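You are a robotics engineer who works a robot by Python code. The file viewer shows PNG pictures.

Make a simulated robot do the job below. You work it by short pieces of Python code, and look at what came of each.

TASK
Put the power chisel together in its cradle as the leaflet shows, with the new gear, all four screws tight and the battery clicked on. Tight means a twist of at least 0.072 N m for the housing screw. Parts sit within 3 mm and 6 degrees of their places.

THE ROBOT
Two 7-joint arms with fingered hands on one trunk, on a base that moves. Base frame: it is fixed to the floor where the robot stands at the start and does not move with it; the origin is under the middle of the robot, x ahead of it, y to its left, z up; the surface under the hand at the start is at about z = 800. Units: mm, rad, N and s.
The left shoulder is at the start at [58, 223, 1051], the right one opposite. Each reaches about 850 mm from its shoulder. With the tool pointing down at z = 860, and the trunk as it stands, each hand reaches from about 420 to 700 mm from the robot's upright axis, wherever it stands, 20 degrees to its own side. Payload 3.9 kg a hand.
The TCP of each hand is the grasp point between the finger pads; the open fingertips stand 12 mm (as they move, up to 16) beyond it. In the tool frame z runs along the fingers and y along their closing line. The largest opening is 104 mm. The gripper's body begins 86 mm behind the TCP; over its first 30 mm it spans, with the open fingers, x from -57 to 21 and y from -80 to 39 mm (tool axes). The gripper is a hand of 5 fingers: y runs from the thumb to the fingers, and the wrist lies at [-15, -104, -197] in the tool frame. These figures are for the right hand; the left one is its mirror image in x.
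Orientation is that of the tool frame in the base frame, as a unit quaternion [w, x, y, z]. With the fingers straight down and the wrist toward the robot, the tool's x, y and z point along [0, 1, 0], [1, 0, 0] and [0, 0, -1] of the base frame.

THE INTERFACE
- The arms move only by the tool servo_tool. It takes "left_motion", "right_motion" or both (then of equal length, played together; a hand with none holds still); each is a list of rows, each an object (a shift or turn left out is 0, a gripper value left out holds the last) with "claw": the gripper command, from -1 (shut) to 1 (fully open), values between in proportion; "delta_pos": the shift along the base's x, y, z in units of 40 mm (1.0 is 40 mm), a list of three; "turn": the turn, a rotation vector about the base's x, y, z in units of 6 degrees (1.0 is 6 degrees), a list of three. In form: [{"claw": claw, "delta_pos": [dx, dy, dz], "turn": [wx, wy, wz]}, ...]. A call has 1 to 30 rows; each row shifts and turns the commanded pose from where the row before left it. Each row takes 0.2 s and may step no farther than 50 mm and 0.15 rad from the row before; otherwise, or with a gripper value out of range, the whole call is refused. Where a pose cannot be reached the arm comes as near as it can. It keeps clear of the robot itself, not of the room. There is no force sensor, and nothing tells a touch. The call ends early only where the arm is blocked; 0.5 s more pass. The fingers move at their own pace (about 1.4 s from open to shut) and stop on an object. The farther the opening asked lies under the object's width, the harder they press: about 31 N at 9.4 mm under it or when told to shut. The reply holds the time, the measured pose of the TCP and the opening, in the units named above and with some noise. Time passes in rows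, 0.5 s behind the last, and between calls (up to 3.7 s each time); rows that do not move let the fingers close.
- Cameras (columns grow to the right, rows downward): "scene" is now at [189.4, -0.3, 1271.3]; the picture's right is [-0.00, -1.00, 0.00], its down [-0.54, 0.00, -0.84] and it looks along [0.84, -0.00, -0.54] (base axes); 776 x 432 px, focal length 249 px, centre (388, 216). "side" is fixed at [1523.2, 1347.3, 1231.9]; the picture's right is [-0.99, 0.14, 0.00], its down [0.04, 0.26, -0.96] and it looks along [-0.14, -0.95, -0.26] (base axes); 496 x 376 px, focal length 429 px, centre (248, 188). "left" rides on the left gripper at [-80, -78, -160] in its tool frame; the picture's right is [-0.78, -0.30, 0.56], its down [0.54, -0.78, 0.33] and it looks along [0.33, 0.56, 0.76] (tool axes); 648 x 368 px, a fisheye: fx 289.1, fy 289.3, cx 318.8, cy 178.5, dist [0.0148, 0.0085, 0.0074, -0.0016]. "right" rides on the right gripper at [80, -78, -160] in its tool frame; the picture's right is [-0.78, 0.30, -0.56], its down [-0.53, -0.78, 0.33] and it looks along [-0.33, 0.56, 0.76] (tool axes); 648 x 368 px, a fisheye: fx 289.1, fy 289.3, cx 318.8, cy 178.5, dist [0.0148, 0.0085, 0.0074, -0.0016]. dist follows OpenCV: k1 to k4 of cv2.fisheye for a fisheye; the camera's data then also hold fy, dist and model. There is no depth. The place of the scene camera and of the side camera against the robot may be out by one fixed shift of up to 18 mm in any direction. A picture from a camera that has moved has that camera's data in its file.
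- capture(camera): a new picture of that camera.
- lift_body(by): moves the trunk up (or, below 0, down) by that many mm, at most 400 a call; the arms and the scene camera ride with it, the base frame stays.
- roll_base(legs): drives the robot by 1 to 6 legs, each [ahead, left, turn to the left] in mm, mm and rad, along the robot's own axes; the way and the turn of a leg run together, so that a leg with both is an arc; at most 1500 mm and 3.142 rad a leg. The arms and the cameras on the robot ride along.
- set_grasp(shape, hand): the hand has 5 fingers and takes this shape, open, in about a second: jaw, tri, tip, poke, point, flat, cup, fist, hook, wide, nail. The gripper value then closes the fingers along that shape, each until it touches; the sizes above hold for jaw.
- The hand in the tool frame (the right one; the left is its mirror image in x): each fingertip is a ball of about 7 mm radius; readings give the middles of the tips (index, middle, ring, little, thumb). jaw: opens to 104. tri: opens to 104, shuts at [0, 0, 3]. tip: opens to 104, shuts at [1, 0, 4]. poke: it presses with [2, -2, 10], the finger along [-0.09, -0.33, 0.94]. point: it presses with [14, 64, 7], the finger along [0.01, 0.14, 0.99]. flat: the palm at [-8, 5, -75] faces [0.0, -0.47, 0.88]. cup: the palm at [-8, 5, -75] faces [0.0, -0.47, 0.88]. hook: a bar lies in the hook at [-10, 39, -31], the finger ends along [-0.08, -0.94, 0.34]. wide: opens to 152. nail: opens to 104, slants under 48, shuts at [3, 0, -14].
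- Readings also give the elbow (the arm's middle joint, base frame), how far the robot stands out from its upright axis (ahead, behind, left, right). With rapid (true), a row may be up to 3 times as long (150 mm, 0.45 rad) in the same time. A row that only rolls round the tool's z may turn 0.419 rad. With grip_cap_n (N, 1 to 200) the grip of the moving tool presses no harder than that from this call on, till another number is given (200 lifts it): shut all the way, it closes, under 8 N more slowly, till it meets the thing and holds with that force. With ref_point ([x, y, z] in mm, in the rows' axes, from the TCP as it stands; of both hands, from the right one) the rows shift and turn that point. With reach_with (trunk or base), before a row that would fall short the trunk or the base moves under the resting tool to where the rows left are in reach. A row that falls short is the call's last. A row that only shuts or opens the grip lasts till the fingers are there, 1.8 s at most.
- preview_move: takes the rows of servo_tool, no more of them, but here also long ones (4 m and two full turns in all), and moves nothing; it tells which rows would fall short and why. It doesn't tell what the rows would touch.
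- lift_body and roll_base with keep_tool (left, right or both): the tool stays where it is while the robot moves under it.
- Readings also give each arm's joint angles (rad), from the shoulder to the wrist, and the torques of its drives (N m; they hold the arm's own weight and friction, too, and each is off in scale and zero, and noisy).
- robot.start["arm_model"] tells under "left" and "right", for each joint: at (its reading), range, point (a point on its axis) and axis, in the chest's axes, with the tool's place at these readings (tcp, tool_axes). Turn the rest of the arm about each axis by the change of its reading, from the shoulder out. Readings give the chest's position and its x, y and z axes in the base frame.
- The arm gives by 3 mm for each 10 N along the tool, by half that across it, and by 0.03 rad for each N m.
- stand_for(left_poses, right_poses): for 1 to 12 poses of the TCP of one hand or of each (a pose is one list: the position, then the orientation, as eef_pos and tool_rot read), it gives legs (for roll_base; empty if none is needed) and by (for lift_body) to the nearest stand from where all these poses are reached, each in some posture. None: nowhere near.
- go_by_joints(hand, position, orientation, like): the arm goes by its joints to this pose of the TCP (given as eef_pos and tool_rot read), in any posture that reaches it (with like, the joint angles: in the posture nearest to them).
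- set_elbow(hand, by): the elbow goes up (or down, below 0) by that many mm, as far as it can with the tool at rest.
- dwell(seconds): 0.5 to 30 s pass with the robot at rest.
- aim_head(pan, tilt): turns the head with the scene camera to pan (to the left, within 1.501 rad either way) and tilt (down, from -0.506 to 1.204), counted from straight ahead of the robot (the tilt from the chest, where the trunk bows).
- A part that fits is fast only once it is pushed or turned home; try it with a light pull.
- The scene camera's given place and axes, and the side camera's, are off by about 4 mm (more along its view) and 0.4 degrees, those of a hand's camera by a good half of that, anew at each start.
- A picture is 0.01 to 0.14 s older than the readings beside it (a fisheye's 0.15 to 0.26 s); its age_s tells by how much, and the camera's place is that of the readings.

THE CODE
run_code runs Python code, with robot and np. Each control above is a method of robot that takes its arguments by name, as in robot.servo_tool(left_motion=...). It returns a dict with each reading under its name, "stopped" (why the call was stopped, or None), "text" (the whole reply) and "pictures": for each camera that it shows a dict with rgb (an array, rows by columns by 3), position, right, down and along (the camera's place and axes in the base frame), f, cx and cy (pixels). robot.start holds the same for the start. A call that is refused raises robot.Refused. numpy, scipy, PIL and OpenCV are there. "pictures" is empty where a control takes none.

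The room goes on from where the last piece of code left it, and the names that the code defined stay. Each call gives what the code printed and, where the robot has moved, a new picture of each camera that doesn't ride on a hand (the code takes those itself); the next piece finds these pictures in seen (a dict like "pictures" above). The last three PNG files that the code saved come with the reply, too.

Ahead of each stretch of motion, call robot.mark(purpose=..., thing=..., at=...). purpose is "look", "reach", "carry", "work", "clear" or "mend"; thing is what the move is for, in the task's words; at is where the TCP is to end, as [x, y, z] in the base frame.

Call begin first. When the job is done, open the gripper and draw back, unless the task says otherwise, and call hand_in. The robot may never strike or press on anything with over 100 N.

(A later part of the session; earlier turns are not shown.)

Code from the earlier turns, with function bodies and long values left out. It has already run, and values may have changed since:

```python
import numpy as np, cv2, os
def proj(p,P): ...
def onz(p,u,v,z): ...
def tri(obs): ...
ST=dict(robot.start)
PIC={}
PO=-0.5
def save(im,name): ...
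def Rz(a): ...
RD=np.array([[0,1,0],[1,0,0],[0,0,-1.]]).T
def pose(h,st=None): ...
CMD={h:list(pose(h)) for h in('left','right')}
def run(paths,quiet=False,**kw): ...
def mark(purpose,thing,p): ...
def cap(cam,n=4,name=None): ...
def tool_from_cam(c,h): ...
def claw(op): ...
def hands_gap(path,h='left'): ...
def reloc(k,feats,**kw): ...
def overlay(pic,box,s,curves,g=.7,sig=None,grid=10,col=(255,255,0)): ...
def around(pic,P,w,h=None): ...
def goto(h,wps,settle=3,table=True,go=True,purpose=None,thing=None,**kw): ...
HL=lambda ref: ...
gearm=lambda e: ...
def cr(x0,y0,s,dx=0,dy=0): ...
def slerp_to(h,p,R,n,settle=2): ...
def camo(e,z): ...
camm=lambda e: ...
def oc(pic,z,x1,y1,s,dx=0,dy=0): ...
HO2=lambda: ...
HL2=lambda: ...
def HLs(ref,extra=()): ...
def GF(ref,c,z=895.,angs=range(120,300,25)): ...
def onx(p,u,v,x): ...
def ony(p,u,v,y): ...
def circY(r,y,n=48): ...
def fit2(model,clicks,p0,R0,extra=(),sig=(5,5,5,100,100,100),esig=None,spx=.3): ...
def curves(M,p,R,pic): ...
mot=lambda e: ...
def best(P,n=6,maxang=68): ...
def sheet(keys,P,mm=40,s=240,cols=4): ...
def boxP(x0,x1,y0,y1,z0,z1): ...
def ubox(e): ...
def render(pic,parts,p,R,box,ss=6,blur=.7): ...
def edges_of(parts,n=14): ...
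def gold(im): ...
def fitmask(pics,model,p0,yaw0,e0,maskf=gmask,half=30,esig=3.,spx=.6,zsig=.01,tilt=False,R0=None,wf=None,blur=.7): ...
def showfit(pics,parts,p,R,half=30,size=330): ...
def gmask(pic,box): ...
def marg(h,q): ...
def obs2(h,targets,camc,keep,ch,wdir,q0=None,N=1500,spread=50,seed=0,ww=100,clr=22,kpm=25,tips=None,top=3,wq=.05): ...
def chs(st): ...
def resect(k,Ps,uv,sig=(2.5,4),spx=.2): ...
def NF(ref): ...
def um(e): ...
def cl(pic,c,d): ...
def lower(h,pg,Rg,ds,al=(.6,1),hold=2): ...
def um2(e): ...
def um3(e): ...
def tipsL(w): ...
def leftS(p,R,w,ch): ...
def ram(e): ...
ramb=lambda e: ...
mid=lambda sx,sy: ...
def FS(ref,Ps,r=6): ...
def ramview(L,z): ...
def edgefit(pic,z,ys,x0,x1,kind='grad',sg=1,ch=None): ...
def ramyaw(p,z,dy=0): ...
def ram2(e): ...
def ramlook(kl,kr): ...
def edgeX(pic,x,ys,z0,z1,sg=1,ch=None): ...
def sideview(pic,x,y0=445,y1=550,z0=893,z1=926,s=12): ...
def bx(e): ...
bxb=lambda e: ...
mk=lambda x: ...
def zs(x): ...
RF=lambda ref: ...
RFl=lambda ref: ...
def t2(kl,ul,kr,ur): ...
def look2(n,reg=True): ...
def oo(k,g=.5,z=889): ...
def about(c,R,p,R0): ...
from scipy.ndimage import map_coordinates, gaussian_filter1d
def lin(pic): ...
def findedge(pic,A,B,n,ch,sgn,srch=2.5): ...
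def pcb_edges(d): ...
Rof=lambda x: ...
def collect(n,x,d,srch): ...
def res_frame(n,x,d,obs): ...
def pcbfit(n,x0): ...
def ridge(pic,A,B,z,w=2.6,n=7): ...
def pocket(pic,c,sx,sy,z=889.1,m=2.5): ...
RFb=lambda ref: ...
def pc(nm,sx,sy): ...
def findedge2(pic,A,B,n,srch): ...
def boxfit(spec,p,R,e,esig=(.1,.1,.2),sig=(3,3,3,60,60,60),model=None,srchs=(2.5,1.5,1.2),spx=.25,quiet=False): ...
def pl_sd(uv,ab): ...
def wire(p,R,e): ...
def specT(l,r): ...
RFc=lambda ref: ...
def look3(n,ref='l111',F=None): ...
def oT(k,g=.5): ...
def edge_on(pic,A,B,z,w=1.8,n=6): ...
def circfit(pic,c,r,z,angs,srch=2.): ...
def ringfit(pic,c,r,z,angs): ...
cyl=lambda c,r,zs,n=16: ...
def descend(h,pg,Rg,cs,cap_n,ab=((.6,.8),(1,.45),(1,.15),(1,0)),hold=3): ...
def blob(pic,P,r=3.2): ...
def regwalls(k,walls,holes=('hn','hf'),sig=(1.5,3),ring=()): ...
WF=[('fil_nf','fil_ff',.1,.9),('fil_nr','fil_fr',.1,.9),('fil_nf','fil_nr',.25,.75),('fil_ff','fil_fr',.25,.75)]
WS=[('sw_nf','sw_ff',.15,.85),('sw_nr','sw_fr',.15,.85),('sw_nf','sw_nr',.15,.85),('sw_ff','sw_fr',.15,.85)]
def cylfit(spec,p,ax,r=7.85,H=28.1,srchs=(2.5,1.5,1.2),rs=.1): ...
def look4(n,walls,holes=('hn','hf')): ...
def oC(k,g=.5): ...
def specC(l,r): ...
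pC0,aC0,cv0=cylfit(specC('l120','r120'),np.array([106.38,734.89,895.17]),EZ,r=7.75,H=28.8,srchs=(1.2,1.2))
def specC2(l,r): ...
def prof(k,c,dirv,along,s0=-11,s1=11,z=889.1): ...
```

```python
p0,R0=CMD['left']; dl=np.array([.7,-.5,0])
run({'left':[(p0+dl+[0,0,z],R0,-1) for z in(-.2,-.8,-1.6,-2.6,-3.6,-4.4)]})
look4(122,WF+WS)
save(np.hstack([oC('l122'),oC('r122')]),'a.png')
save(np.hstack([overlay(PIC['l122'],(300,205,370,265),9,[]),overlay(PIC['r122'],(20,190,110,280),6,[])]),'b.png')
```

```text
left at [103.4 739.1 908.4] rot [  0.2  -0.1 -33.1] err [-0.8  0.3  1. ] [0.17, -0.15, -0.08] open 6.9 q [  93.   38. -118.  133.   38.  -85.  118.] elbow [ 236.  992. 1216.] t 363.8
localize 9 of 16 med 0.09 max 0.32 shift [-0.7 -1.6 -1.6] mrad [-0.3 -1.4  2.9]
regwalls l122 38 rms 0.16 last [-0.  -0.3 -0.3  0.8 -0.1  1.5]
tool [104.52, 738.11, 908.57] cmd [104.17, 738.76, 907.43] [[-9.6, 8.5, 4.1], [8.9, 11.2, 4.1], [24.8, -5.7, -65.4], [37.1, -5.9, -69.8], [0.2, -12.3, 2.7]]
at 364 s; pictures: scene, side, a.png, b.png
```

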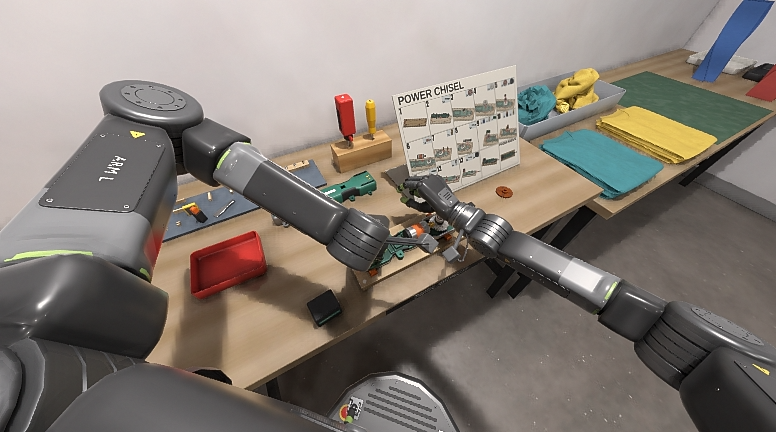

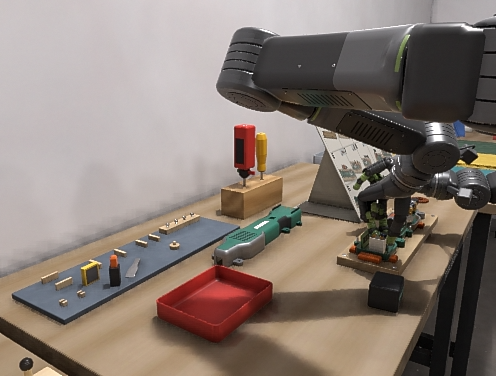

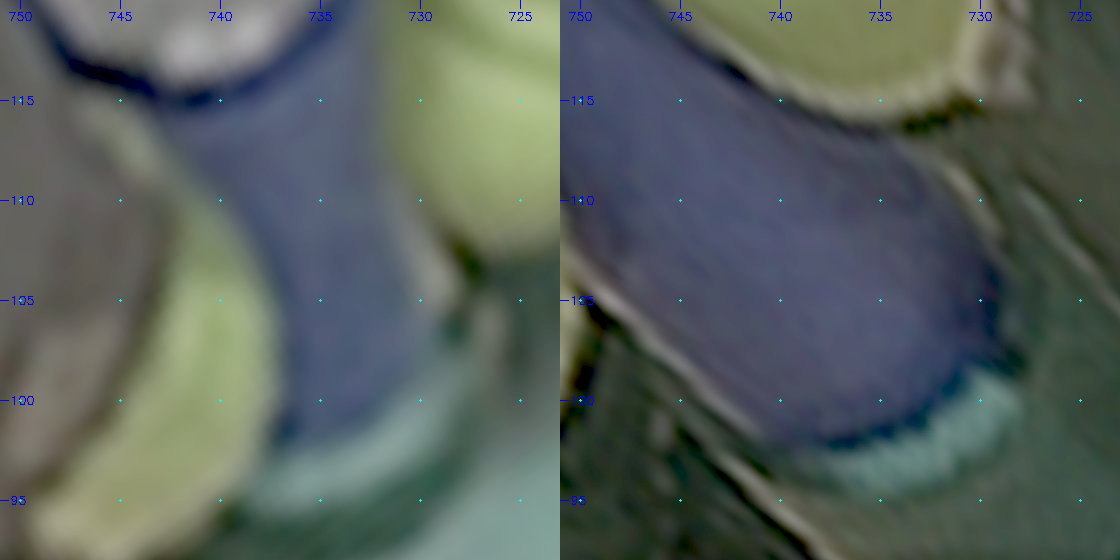

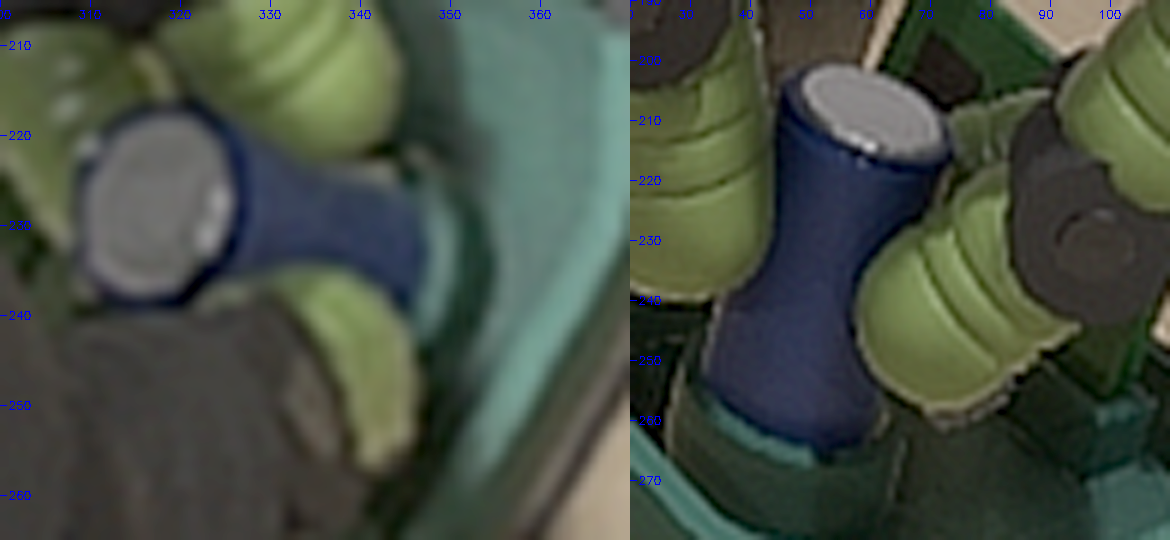

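```python
p0,R0=CMD['left']
mark('work','capacitor',p0+[1,0,-7.8])
run({'left':[(p0+[x,0,z],R0,-1) for x,z in((.5,-2),(.9,-4),(1,-6),(1,-7.8),(1,-7.8))]})
look4(123,WF+WS)
save(np.hstack([overlay(PIC['l123'],(300,205,370,265),9,cyl((105.5,737.1),7.8,(909.9,),20),col=(255,0,0)),overlay(PIC['r123'],(20,190,110,280),6,cyl((105.5,737.1),7.8,(909.9,),20),col=(255,0,0))]),'b.png')
for P in([446.2,1100.9,895.],[486,1120,885.]):
    ks=best(np.array(P),8); print(ks)
save(np.vstack([sheet(best(np.array(P),4),P,mm=38,s=330) for P in([446.2,1100.9,895.],[486,1120,885.])]),'a.png')
```

```text
left at [103.7 739.3 904.9] rot [  0.1  -0.8 -33.4] err [-1.4  0.5  5.3] [-0.1, -0.82, -0.42] open 6.7 q [  93.   38. -119.  133.   36.  -85.  118.] elbow [ 238.  990. 1218.] t 364.9
localize 9 of 16 med 0.07 max 0.27 shift [-0.9 -1.8 -1.7] mrad [-1.6 -1.4  3.5]
regwalls l123 36 rms 0.15 last [ 0.1 -0.4 -0.2  0.8 -0.   1.7]
tool [104.11, 737.67, 905.01] cmd [105.17, 738.76, 899.63] [[-9.6, 8.5, 4.1], [8.6, 10.8, 3.6], [24.8, -5.7, -65.4], [37.1, -5.9, -69.8], [0.2, -12.3, 2.7]]
[(np.float64(0.56), 'l39'), (np.float64(0.62), 'l85'), (np.float64(0.68), 'l83'), (np.float64(0.68), 'l84'), (np.float64(0.71), 'l40'), (np.float64(0.71), 'l86'), (np.float64(0.75), 'l38'), (np.float64(0.84), 'l82')]
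[(np.float64(0.62), 'l39'), (np.float64(0.71), 'l85'), (np.float64(0.77), 'l40'), (np.float64(0.77), 'l83'), (np.float64(0.77), 'l84'), (np.float64(0.79), 'l66'), (np.float64(0.8), 'l38'), (np.float64(0.8), 'l86')]
at 365 s; pictures: scene, side, b.png, a.png
```

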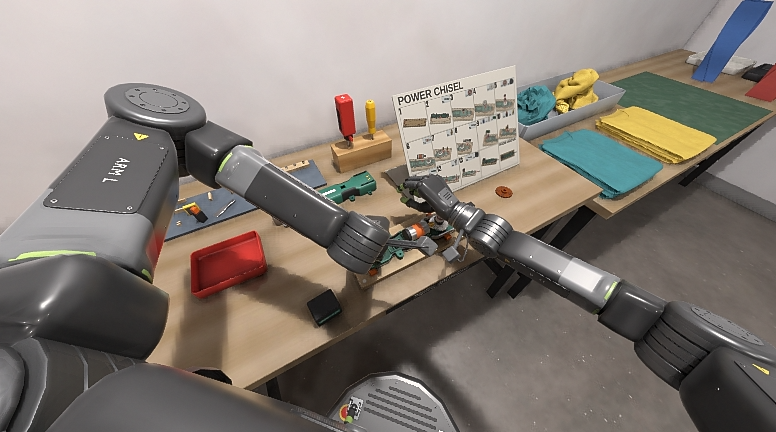

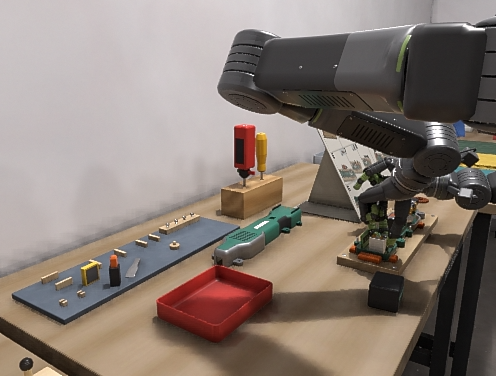

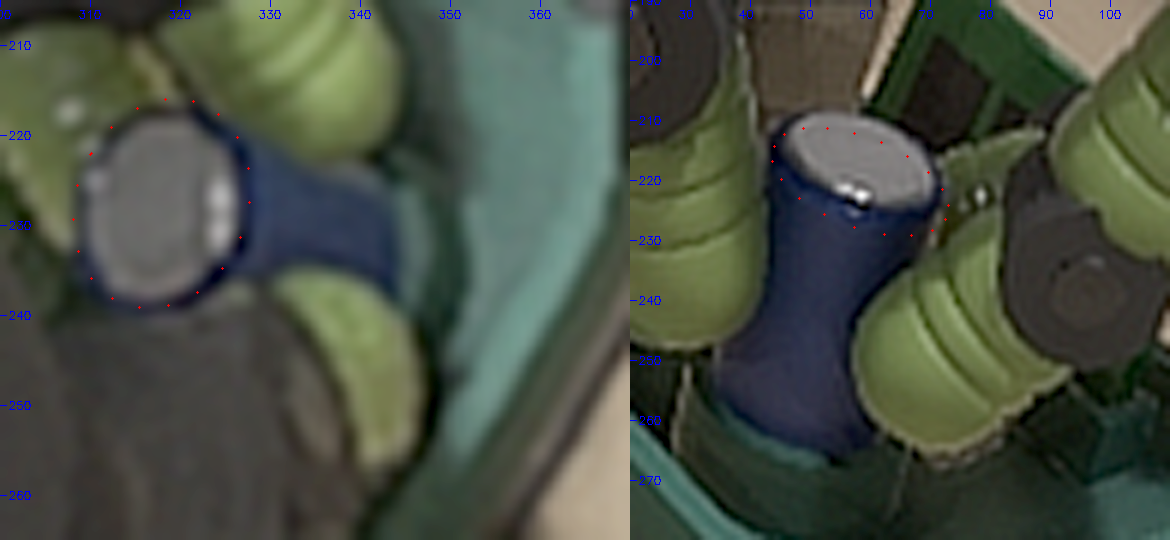

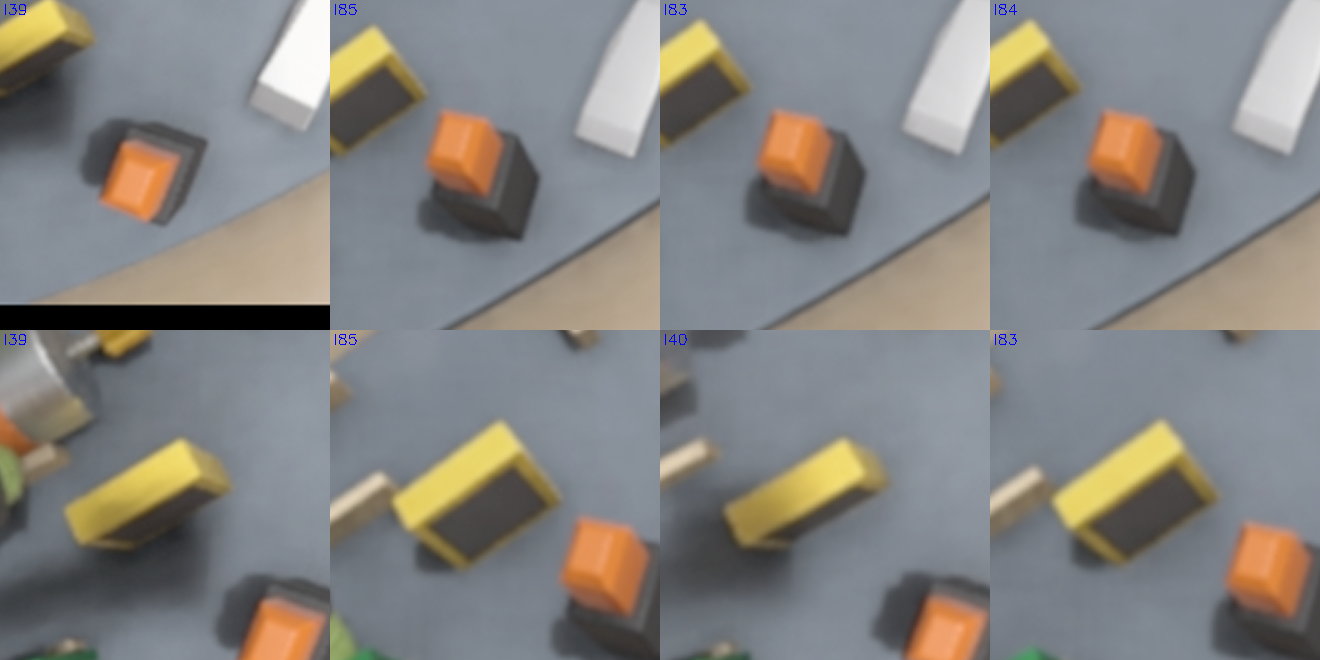

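```python
p0,R0=CMD['left']
mark('clear','capacitor',p0+[0,0,40])
run({'left':[(p0+[-.5,0,3.5],R0,-1),(p0+[-.8,0,6.3],R0,-1)]},quiet=True)
run({'left':[(p0+[-1.3,0,7],R0,claw(12)),(p0+[-1.3,0,7.5],R0,claw(12.5))]},grip_cap_n=40); print(ST['left_fingertips'])
cap('right',8,'r124'); reloc('r124',RF('r83'),sig=(1.5,3))
save(overlay(PIC['r124'],(20,170,130,280),8,cyl((105.5,737.1),7.8,(909.9,),20),col=(255,0,0)),'b.png')
ims=[]
for k in('l39','l85','l82'):
    b=around(PIC[k],[446.2,1100.9,895.],36); print(k,b,PIC[k]['position']); ims.append(overlay(PIC[k],b,6,[],g=.6)[:420])
ims2=[]
for k in('l39','l85','l82'):
    b=around(PIC[k],[486,1120,886.],36); print(k,b,PIC[k]['position']); ims2.append(overlay(PIC[k],b,6,[],g=.8)[:420])
save(np.vstack([np.hstack(ims),np.hstack(ims2)]),'a.png')
```

```text
left at [103.4 739.3 908.3] rot [  0.2   0.2 -33.1] err [-0.4  0.5  1.2] [0.24, 0.1, -0.08] open 12.6 q [  93.   38. -118.  133.   38.  -85.  118.] elbow [ 236.  991. 1214.] t 366.8
[[-9.2, 11.8, 4.3], [9.3, 11.4, 2.7], [24.8, -5.7, -65.4], [37.1, -5.9, -69.8], [-0.1, -15.1, 2.9]]
localize 9 of 16 med 0.1 max 0.25 shift [ 0.  -0.8 -2.3] mrad [-0.5 -0.4  2.3]
l39 (418, 274, 490, 346) [ 447.8 1076.9 1054.7]
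l85 (399, 157, 471, 229) [ 383.  1094.4 1062.1]
l82 (406, 175, 478, 247) [ 376.3 1090.3 1126. ]
l39 (364, 225, 436, 297) [ 447.8 1076.9 1054.7]
l85 (351, 128, 423, 200) [ 383.  1094.4 1062.1]
l82 (369, 151, 441, 223) [ 376.3 1090.3 1126. ]
at 367 s; pictures: scene, side, b.png, a.png
```

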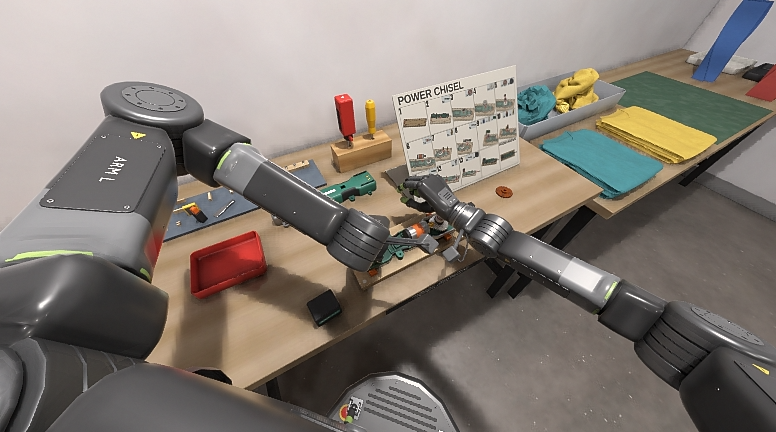

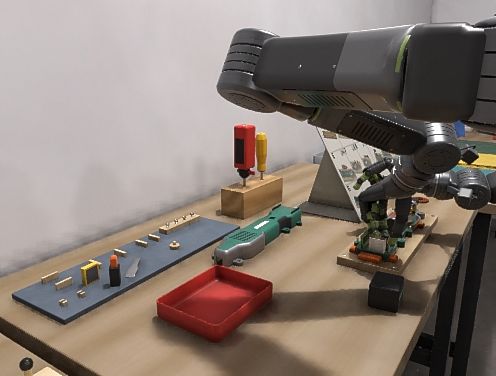

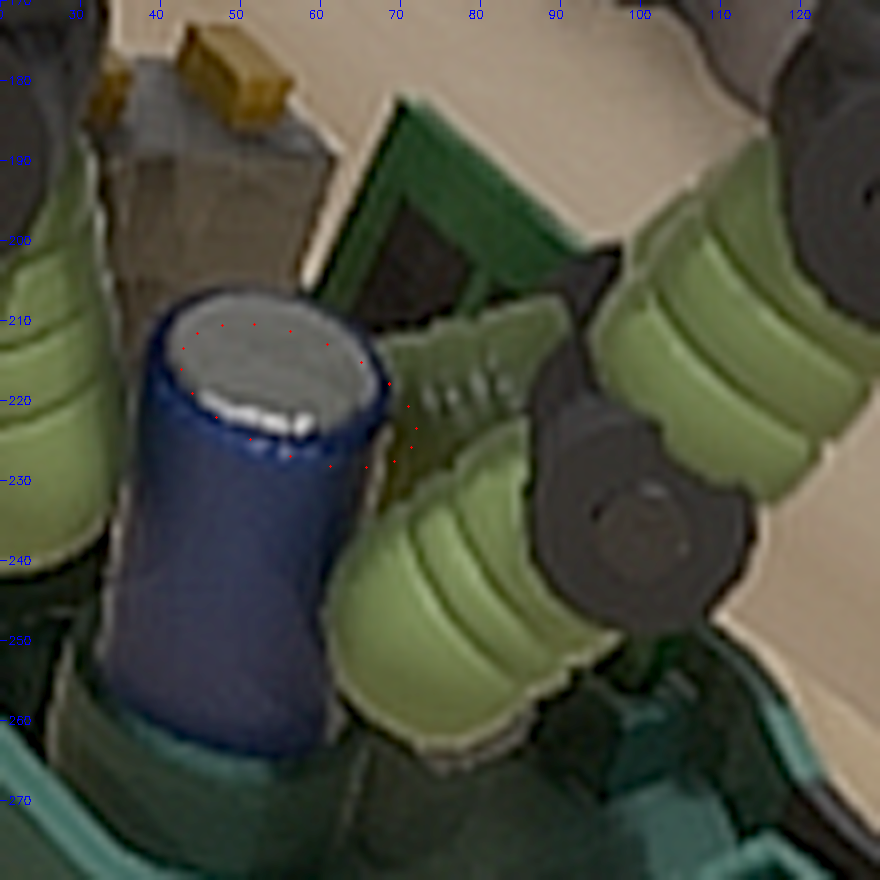

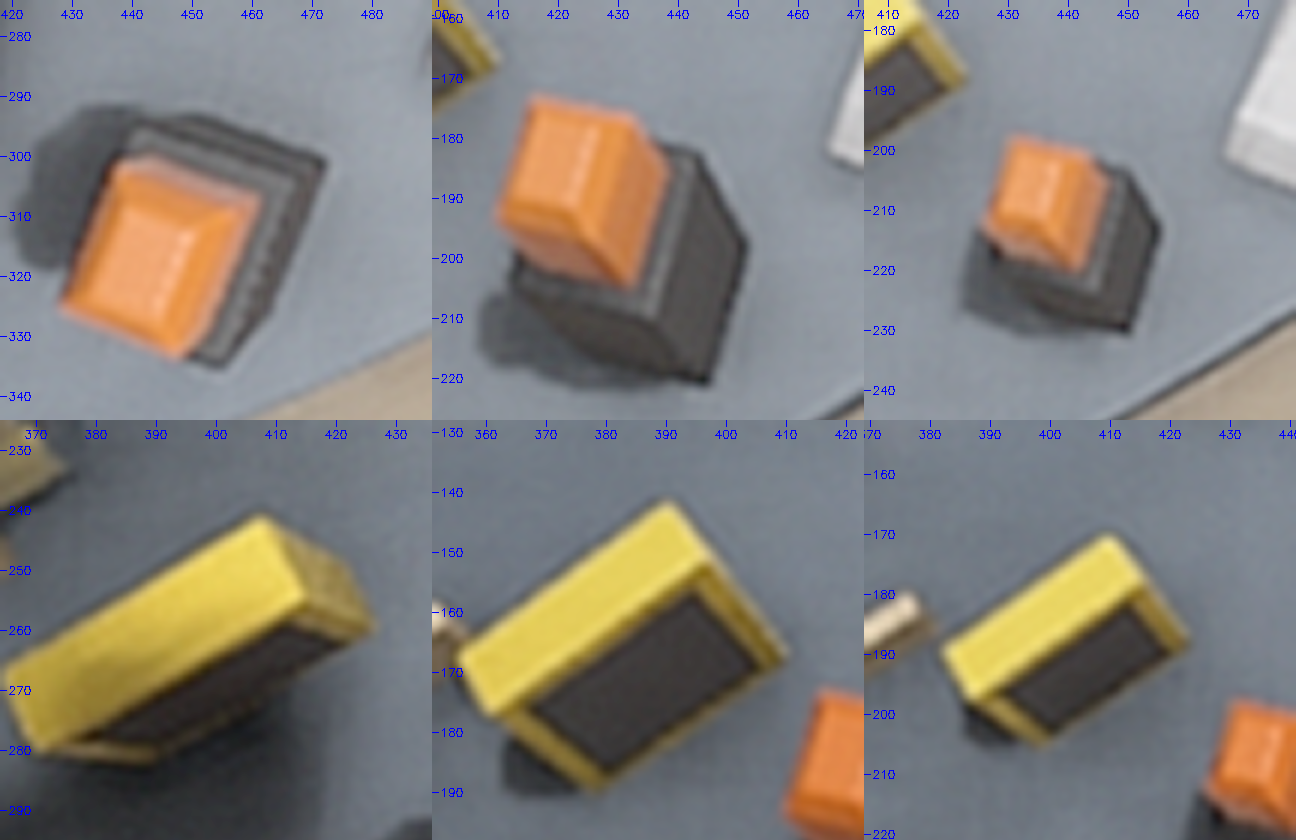

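```python
p0,R0=CMD['left']
run({'left':[(p0+[x,0,z],R0,claw(c)) for x,z,c in((0,2,13),(.3,4.5,14),(.8,8,15),(1,13,16),(1,20,17),(1,26,18))]}); print(ST['left_fingertips'])
cap('right',8,'r125'); reloc('r125',RF('r83'),sig=(1.5,3)); cap('left',6,'l125')
save(overlay(PIC['r125'],(0,160,130,280),8,cyl((105.5,737.1),7.8,(909.9,),20),col=(255,0,0)),'b.png')
save(overlay(PIC['l125'],(280,170,420,300),7,[]),'a.png')
```

```text
left at [104.6 741.3 932.9] rot [  0.2   0.2 -33.1] err [-0.3  2.5 -0.2] [0.24, 0.1, -0.08] open 18.8 q [  98.   39. -116.  135.   43.  -86.  116.] elbow [ 238. 1002. 1236.] t 369.5
[[-8.5, 15.8, 3.5], [8.3, 15.1, 4.1], [24.9, -6.8, -56.0], [35.7, -8.3, -61.9], [-0.2, -16.7, 3.3]]
localize 10 of 16 med 0.08 max 1.82 shift [-0.3 -1.  -1.4] mrad [-1.  -1.1  3.7]
at 370 s; pictures: scene, side, b.png, a.png
```

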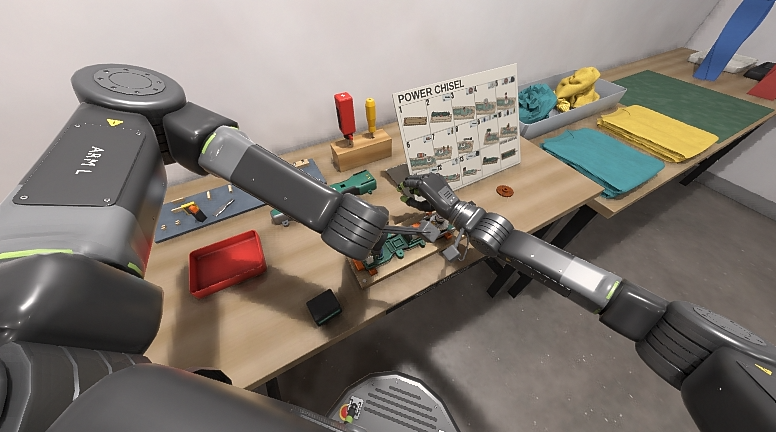

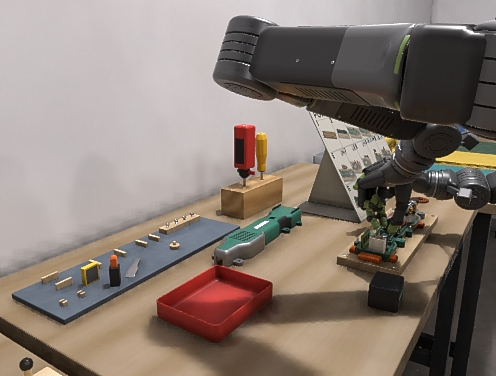

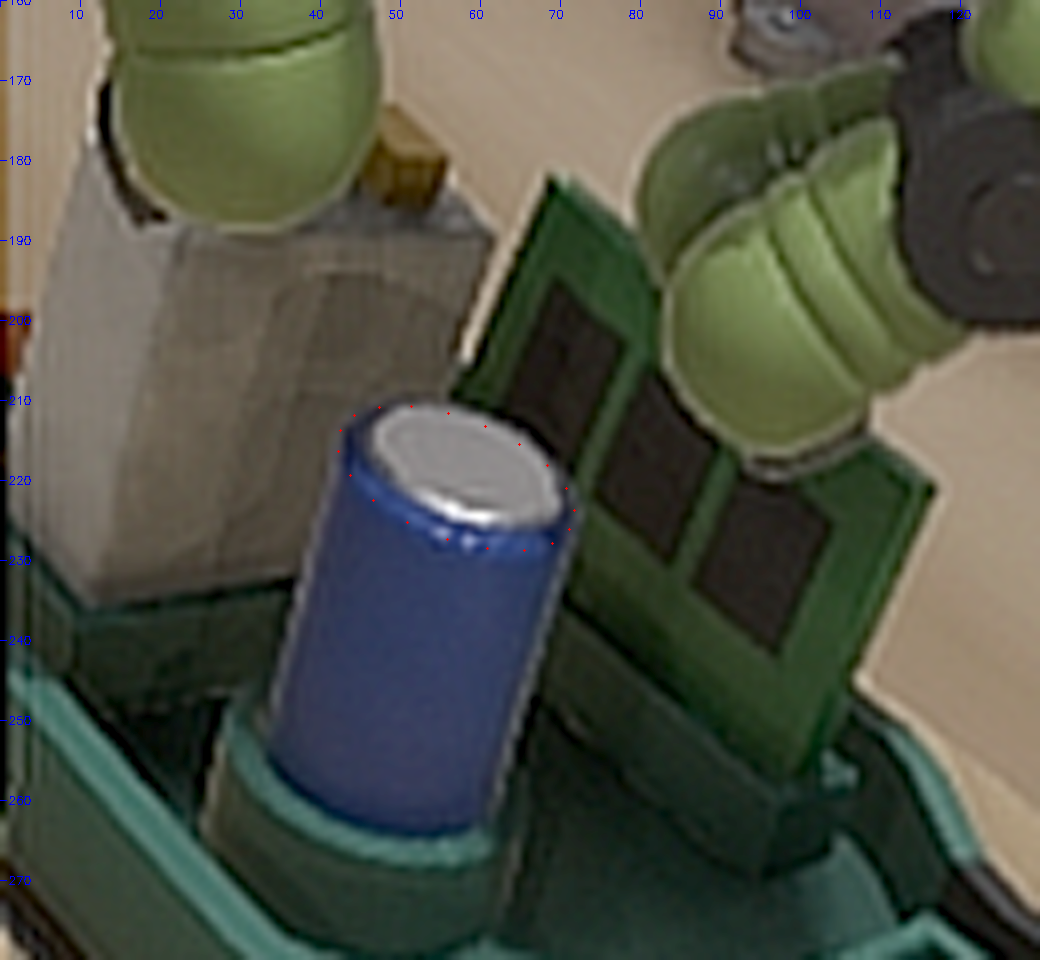

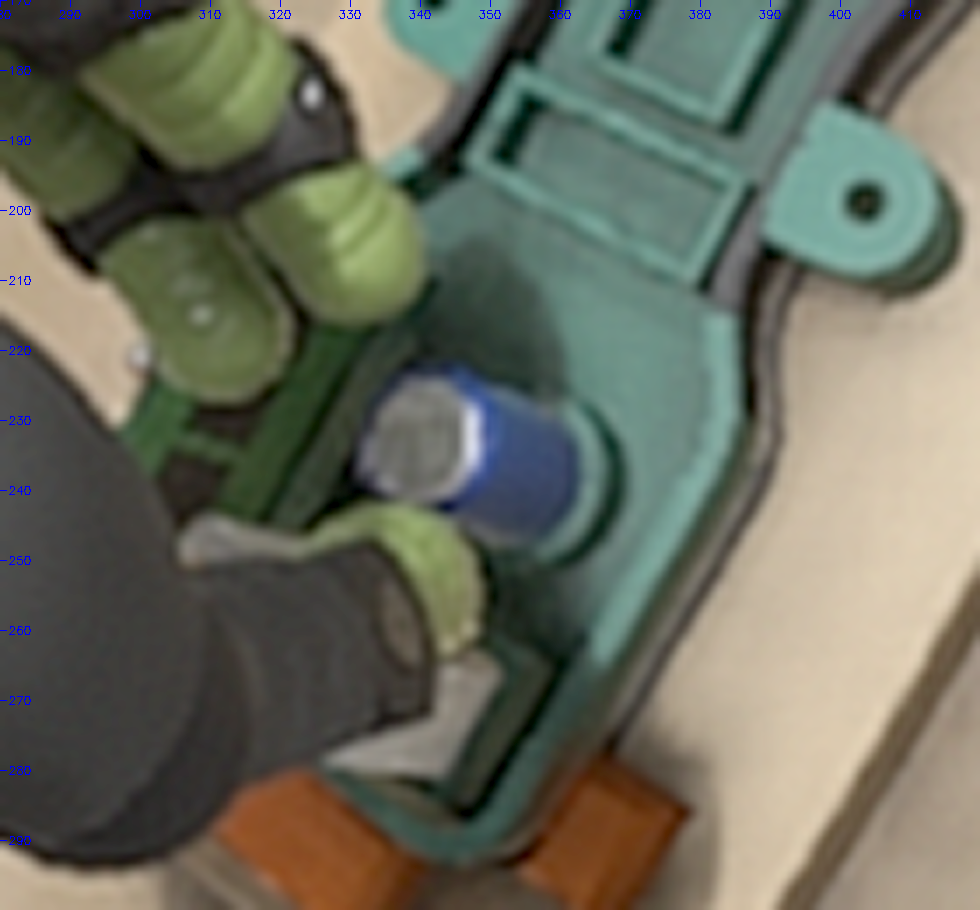

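```python
def pcb_r(k,lean0):
    pic=PIC[k]; out=[]
    for nm,(y,z) in dict(tr=(768.9,912.8),tf=(725.3,912.8)).items(): out.append(proj(pic,np.array([134.6,y,z])).round(1).tolist())
    return out
print(pcb_r('r108',0),pcb_r('r125',0))
# top front near corner and top rear near corner, clicked
c8=cr(10,170,6); c25=cr(0,160,8)
for k,pts in(('r108',c8([(610,318),(328,76)])),('r125',c25([(920,490),(550,178)]))):
    print(k,[onz(PIC[k],*q,912.6).round(1).tolist() for q in pts],[ony(PIC[k],*q,y).round(1).tolist() for q,y in zip(pts,(725.3,768.9))])
print(pose('left')[0]+np.array(ST['left_fingertips'])@pose('left')[1].T)
```

```text
[[63.6, 182.2], [110.0, 222.2]] [[64.7, 182.2], [110.7, 221.9]]
r108 [[135.5, 724.7, 912.6], [135.5, 768.7, 912.6]] [[136.5, 725.3, 912.1], [135.7, 768.9, 912.5]]
r125 [[138.9, 725.5, 912.6], [138.6, 769.3, 912.6]] [[138.6, 725.3, 912.8], [138.1, 768.9, 912.8]]
[[113.2 725.6 929.3]
 [121.8 740.  928.8]
 [112.6 765.6 989. ]
 [117.2 775.5 994.9]
 [ 90.5 750.3 929.7]]
at 370 s; pictures: none, as the robot has not moved
```

```python
a39=cr(418,274,6); a85=cr(399,157,6,432); a82=cr(406,175,6,864)
for k,c,pts,z in(('l39',a39,[(327,160),(200,115),(272,305)],869.2),('l85',a85,[(748,243),(710,383),(612,375)],869.2),('l82',a82,[(1161,230),(1130,330)],869.2)):
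    print(k,[onz(PIC[k],*q,z).round(1).tolist() for q in c(pts)])
print('top',tri([(PIC['l39'],*a39([(297,178)])[0]),(PIC['l85'],*a85([(697,150)])[0])]),tri([(PIC['l39'],*a39([(222,367)])[0]),(PIC['l85'],*a85([(652,320)])[0])]))
print('btn',tri([(PIC['l39'],*a39([(262,198)])[0]),(PIC['l85'],*a85([(668,168)])[0])]),tri([(PIC['l39'],*a39([(180,360)])[0]),(PIC['l85'],*a85([(633,290)])[0])]))
print('btn top',tri([(PIC['l39'],*a39([(62,308)])[0]),(PIC['l85'],*a85([(497,215)])[0])]),tri([(PIC['l39'],*a39([(120,168)])[0]),(PIC['l85'],*a85([(535,95)])[0])]))
ims=[]
for k in('d14','d13','s13','l38','l40','l66'):
    try:
        b=around(PIC[k],[446.2,1100.9,895.],22); ims.append(cv2.resize(overlay(PIC[k],b,6,[],g=.6),(400,400)))
    except Exception as ex: print(k,ex)
save(np.vstack([np.hstack(ims[:3]),np.hstack(ims[3:6])]),'a.png')
```

```text
l39 [[446.5, 1092.6, 869.2], [456.5, 1102.5, 869.2], [435.4, 1103.4, 869.2]]
l85 [[446.8, 1093.5, 869.2], [435.0, 1104.9, 869.2], [441.6, 1114.4, 869.2]]
l82 [[446.4, 1093.0, 869.2], [435.6, 1104.1, 869.2]]
top (array([ 446.5, 1093. ,  902.2]), [array([-0.6,  0.1]), array([ 0.5, -0.1])]) (array([ 434.5, 1104.9,  901.3]), [array([-0.5,  0.1]), array([ 0.5, -0.1])])
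btn (array([ 446.3, 1096.3,  902.7]), [array([-0.7,  0.1]), array([ 0.6, -0.2])]) (array([ 436.6, 1105.8,  906.7]), [array([ 1.7, -0.2]), array([-1.4,  0.3])])
btn top (array([ 445.1, 1111.5,  917.9]), [array([-0.5,  0.1]), array([ 0.4, -0.1])]) (array([ 453.3, 1103.2,  917.9]), [array([-0.5,  0.1]), array([ 0.4, -0.1])])
at 370 s; pictures: a.png
```

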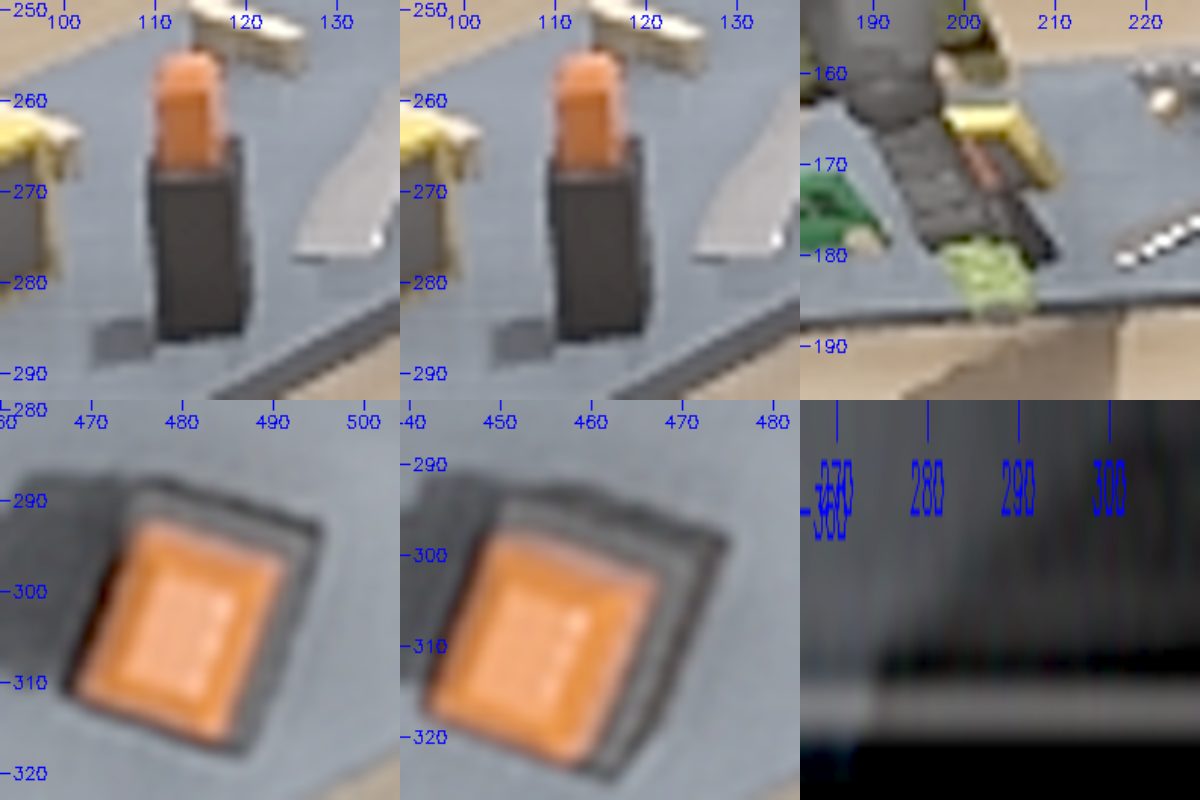

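```python
spS={'l85':[('bnf','bnr',.15,.85),('bnf','tnf',.15,.85),('bnr','bfr',.1,.5)],'l39':[('bnf','bnr',.15,.85),('bnf','bff',.15,.85),('tnr','bnr',.15,.85),('tnr','tfr',.05,.2)],'l38':[('bnf','bff',.2,.85),('tnr','tfr',.2,.8),('tnf','tnr',.2,.8),('tfr','tff',.1,.5)],'l84':[('bnf','bnr',.15,.85),('bnf','tnf',.15,.85),('bnr','bfr',.1,.5)]}
for k in spS:
    pS,RS,eS=boxfit({k:spS[k]},np.array([445.6,1103.7,869.2]),Rz(44),(15,17,33),esig=(1,1,.5),sig=(3,3,.2,2,2,100))
pS,RS,eS=boxfit({k:spS[k] for k in('l85','l84')},np.array([445.6,1103.7,869.2]),Rz(44),(15.5,17.3,33),esig=(.4,.4,.5),sig=(3,3,.2,2,2,100))
spF=[('tnf','tnr',.1,.9),('tff','tfr',.1,.9),('tnf','tff',.2,.8),('tnr','tfr',.2,.8),('bnf','bnr',.1,.6),('bnf','tnf',.1,.9)]
for k in('l85','l84','l82'): pF,RF_,eF=boxfit({k:spF},np.array([486.3,1120,869.2]),Rz(4.5),(8.5,30,33),esig=(1,1,1),sig=(3,3,.2,2,2,100))
pF,RF_,eF=boxfit({k:spF for k in('l85','l84')},np.array([486.3,1120,869.2]),Rz(4.5),(8.5,30,33),esig=(1,1,1),sig=(3,3,.2,2,2,100))
save(overlay(PIC['l85'],(350,130,470,230),9,wire(pS,RS,eS)+wire(pF,RF_,eF),col=(255,0,0)),'a.png')
```

```text
box [445.06, 1104.5, 869.2] rot [0.0, -0.0, 45.3] size [14.99, 17.72, 33.0] sd [0.4, 0.39, 0.2] [0.1, 0.1, 1.0] res [-0.0, -0.0, 0.5]
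box [445.41, 1103.46, 869.21] rot [-0.0, 0.0, 44.1] size [15.01, 17.88, 33.16] sd [0.36, 0.36, 0.2] [0.1, 0.1, 0.6] res [0.1, -0.0, 0.2, 0.1]
box [445.06, 1102.77, 869.2] rot [0.0, 0.0, 44.2] size [10.19, 11.46, 32.96] sd [0.15, 0.15, 0.2] [0.1, 0.1, 1.3] res [0.0, -0.0, -0.0, -0.2]
box [445.69, 1104.56, 869.2] rot [0.0, 0.0, 45.7] size [14.96, 17.8, 33.0] sd [0.4, 0.39, 0.2] [0.1, 0.1, 1.1] res [-0.0, -0.0, 0.5]
box [445.44, 1104.74, 869.19] rot [0.0, -0.0, 46.3] size [15.49, 17.85, 33.0] sd [0.21, 0.18, 0.2] [0.1, 0.1, 1.2] res [0.2, -0.1, 0.7, -0.4, 0.0, 0.2]
box [486.97, 1123.45, 869.2] rot [0.1, -0.0, 3.1] size [8.87, 30.04, 29.86] sd [0.18, 0.12, 0.2] [0.1, 0.1, 0.3] res [0.0, -0.0, -0.1, 0.0, 0.1, -0.2]
box [487.12, 1123.15, 869.2] rot [0.0, -0.0, 3.1] size [8.78, 29.96, 30.28] sd [0.16, 0.12, 0.2] [0.1, 0.1, 0.3] res [0.0, -0.0, 0.2, 0.0, 0.0, -0.1]
box [486.39, 1122.22, 869.2] rot [0.0, -0.0, 3.4] size [8.78, 30.09, 30.46] sd [0.18, 0.14, 0.2] [0.1, 0.1, 0.4] res [0.0, -0.0, 0.2, 0.0, 0.0, -0.3]
box [487.26, 1123.38, 868.96] rot [0.1, 0.0, 3.0] size [8.88, 30.13, 29.84] sd [0.21, 0.12, 0.37] [0.1, 0.1, 0.3] res [0.2, 0.2, 0.1, 0.2, 0.2, 0.0, -0.3, -0.2, 0.1, -0.2, 0.0, -0.2]
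at 370 s; pictures: a.png
```

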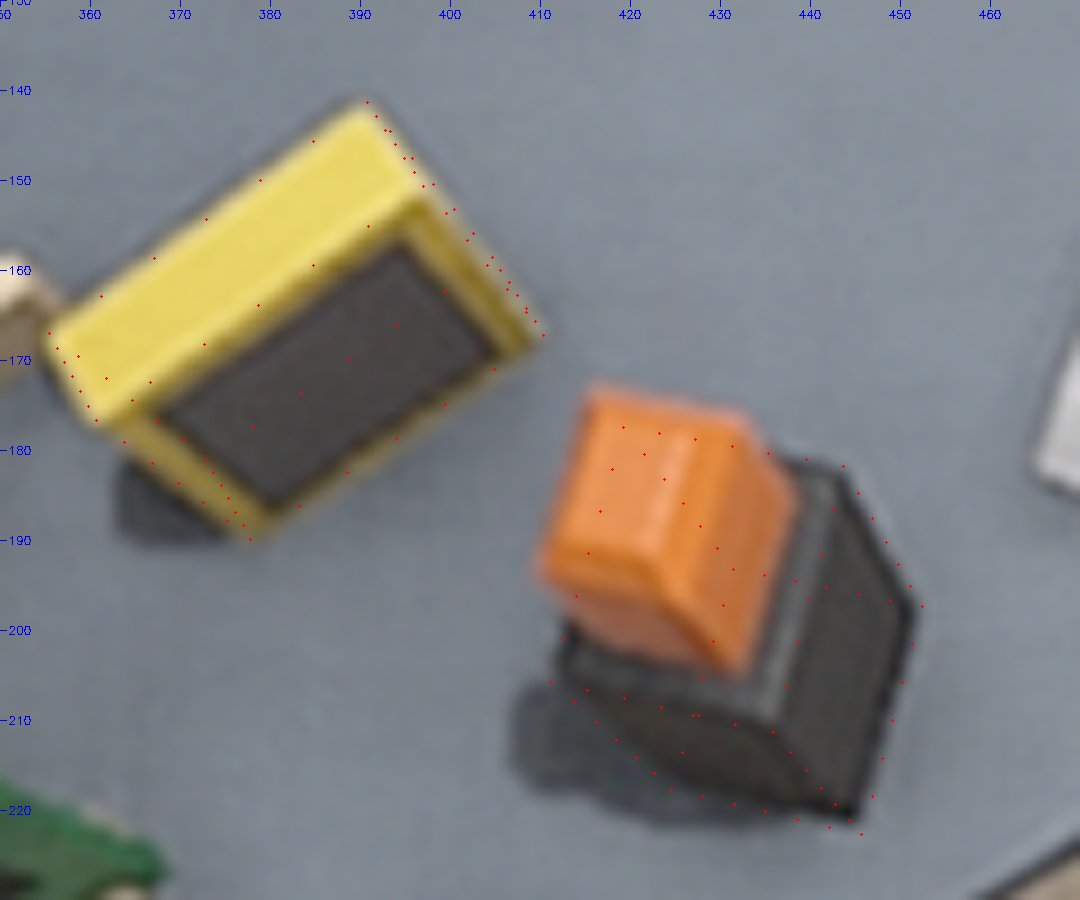

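```python
R0=RD.copy(); a=np.array([138.6,745.3,918.3])
wps=[(a+[-4,-1,14],Rz(-3)@RD,claw(15)),(a+[0,0,11],R0,claw(15)),(a,R0,claw(15))]
path=goto('left',wps,settle=1,go=False); print(hands_gap(path,'left'),[p[0].round(0).tolist() for p in path])
mark('mend','PCB',a); run({'left':path}); print(ST['left_fingertips'])
cap('right',8,'r126'); reloc('r126',RF('r83'),sig=(1.5,3)); cap('left',6,'l126'); reloc('l126',RFl('l87'),sig=(1.5,3)); print(tool_from_cam(PIC['l126'],'left')[0])
save(np.hstack([overlay(PIC['l126'],(300,195,380,275),8,[]),overlay(PIC['r126'],(50,170,150,262),7,[])[:640]]),'a.png')
```

```text
left 8 rows; ik err 0.0 q [  92.   34. -112.  124.   54. -100.  139.] {'cradle': (14.0, 4, 6), 'works': (51.0, 1, 0), 'table': (46.0, 4, 6)}
72 [[107.0, 739.0, 933.0], [113.0, 740.0, 933.0], [119.0, 741.0, 933.0], [126.0, 743.0, 933.0], [132.0, 744.0, 932.0], [137.0, 745.0, 925.0], [139.0, 745.0, 918.0], [139.0, 745.0, 918.0]]
left at [139.3 745.7 917.4] rot [ 0.1 -0.   0.3] err [ 0.7  0.4 -0.9] [0.1, -0.05, 0.26] open 15.5 q [  92.   34. -112.  124.   54. -100.  140.] elbow [ 232.  967. 1214.] t 371.2
[[-9.3, 14.2, 3.9], [9.3, 14.8, 4.3], [24.9, -6.8, -56.0], [35.7, -8.3, -61.9], [0.3, -15.8, 2.9]]
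localize 12 of 16 med 0.15 max 1.5 shift [ 0.  -1.9 -0.2] mrad [-0.1 -1.7  2. ]
localize 15 of 16 med 0.3 max 1.37 shift [-3.2  0.2  5.4] mrad [ 2.5  1.5 -7.1]
[137.2 745.3 922.6]
at 371 s; pictures: scene, side, a.png
```

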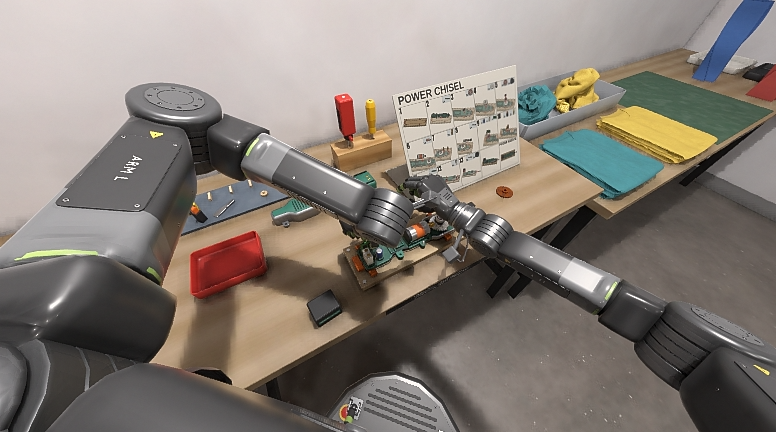

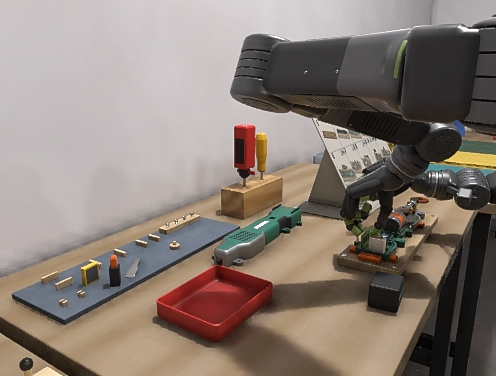

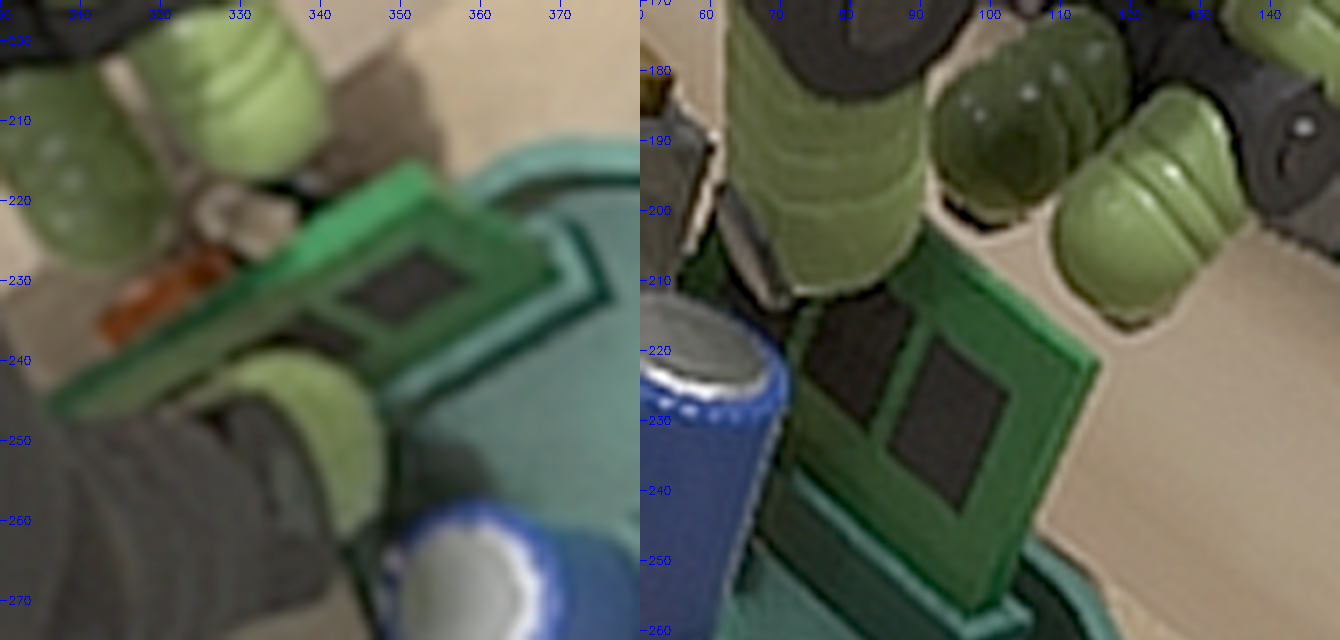

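```python
b=np.array([135.6,745.3,916.6])
run({'left':[(b+[1.5,0,.5],R0,claw(10)),(b,R0,claw(6)),(b,R0,claw(5))]},grip_cap_n=10); print(ST['left_fingertips'])
cap('right',8,'r127'); reloc('r127',RF('r83'),sig=(1.5,3)); cap('left',6,'l127')
save(np.hstack([overlay(PIC['l127'],(300,195,380,275),8,[]),overlay(PIC['r127'],(50,170,150,262),7,[np.array([[134.9,725.3,912.8],[134.9,768.9,912.8]])],col=(255,0,0))[:640]]),'a.png')
```

```text
left at [137.1 746.2 916.4] rot [ 0.1 -0.2  0. ] err [ 1.5  0.9 -0.2] [0.06, -0.15, 0.0] open 4.9 q [  92.   34. -112.  125.   54. -101.  140.] elbow [ 229.  965. 1212.] t 372.8
[[-8.3, 9.7, 3.6], [8.7, 9.4, 4.0], [25.1, -7.3, -55.5], [35.7, -8.3, -61.9], [-0.1, -9.1, 1.8]]
localize 12 of 16 med 0.15 max 1.29 shift [-0.2 -1.7 -1.4] mrad [0.9 0.2 2. ]
at 373 s; pictures: scene, side, a.png
```

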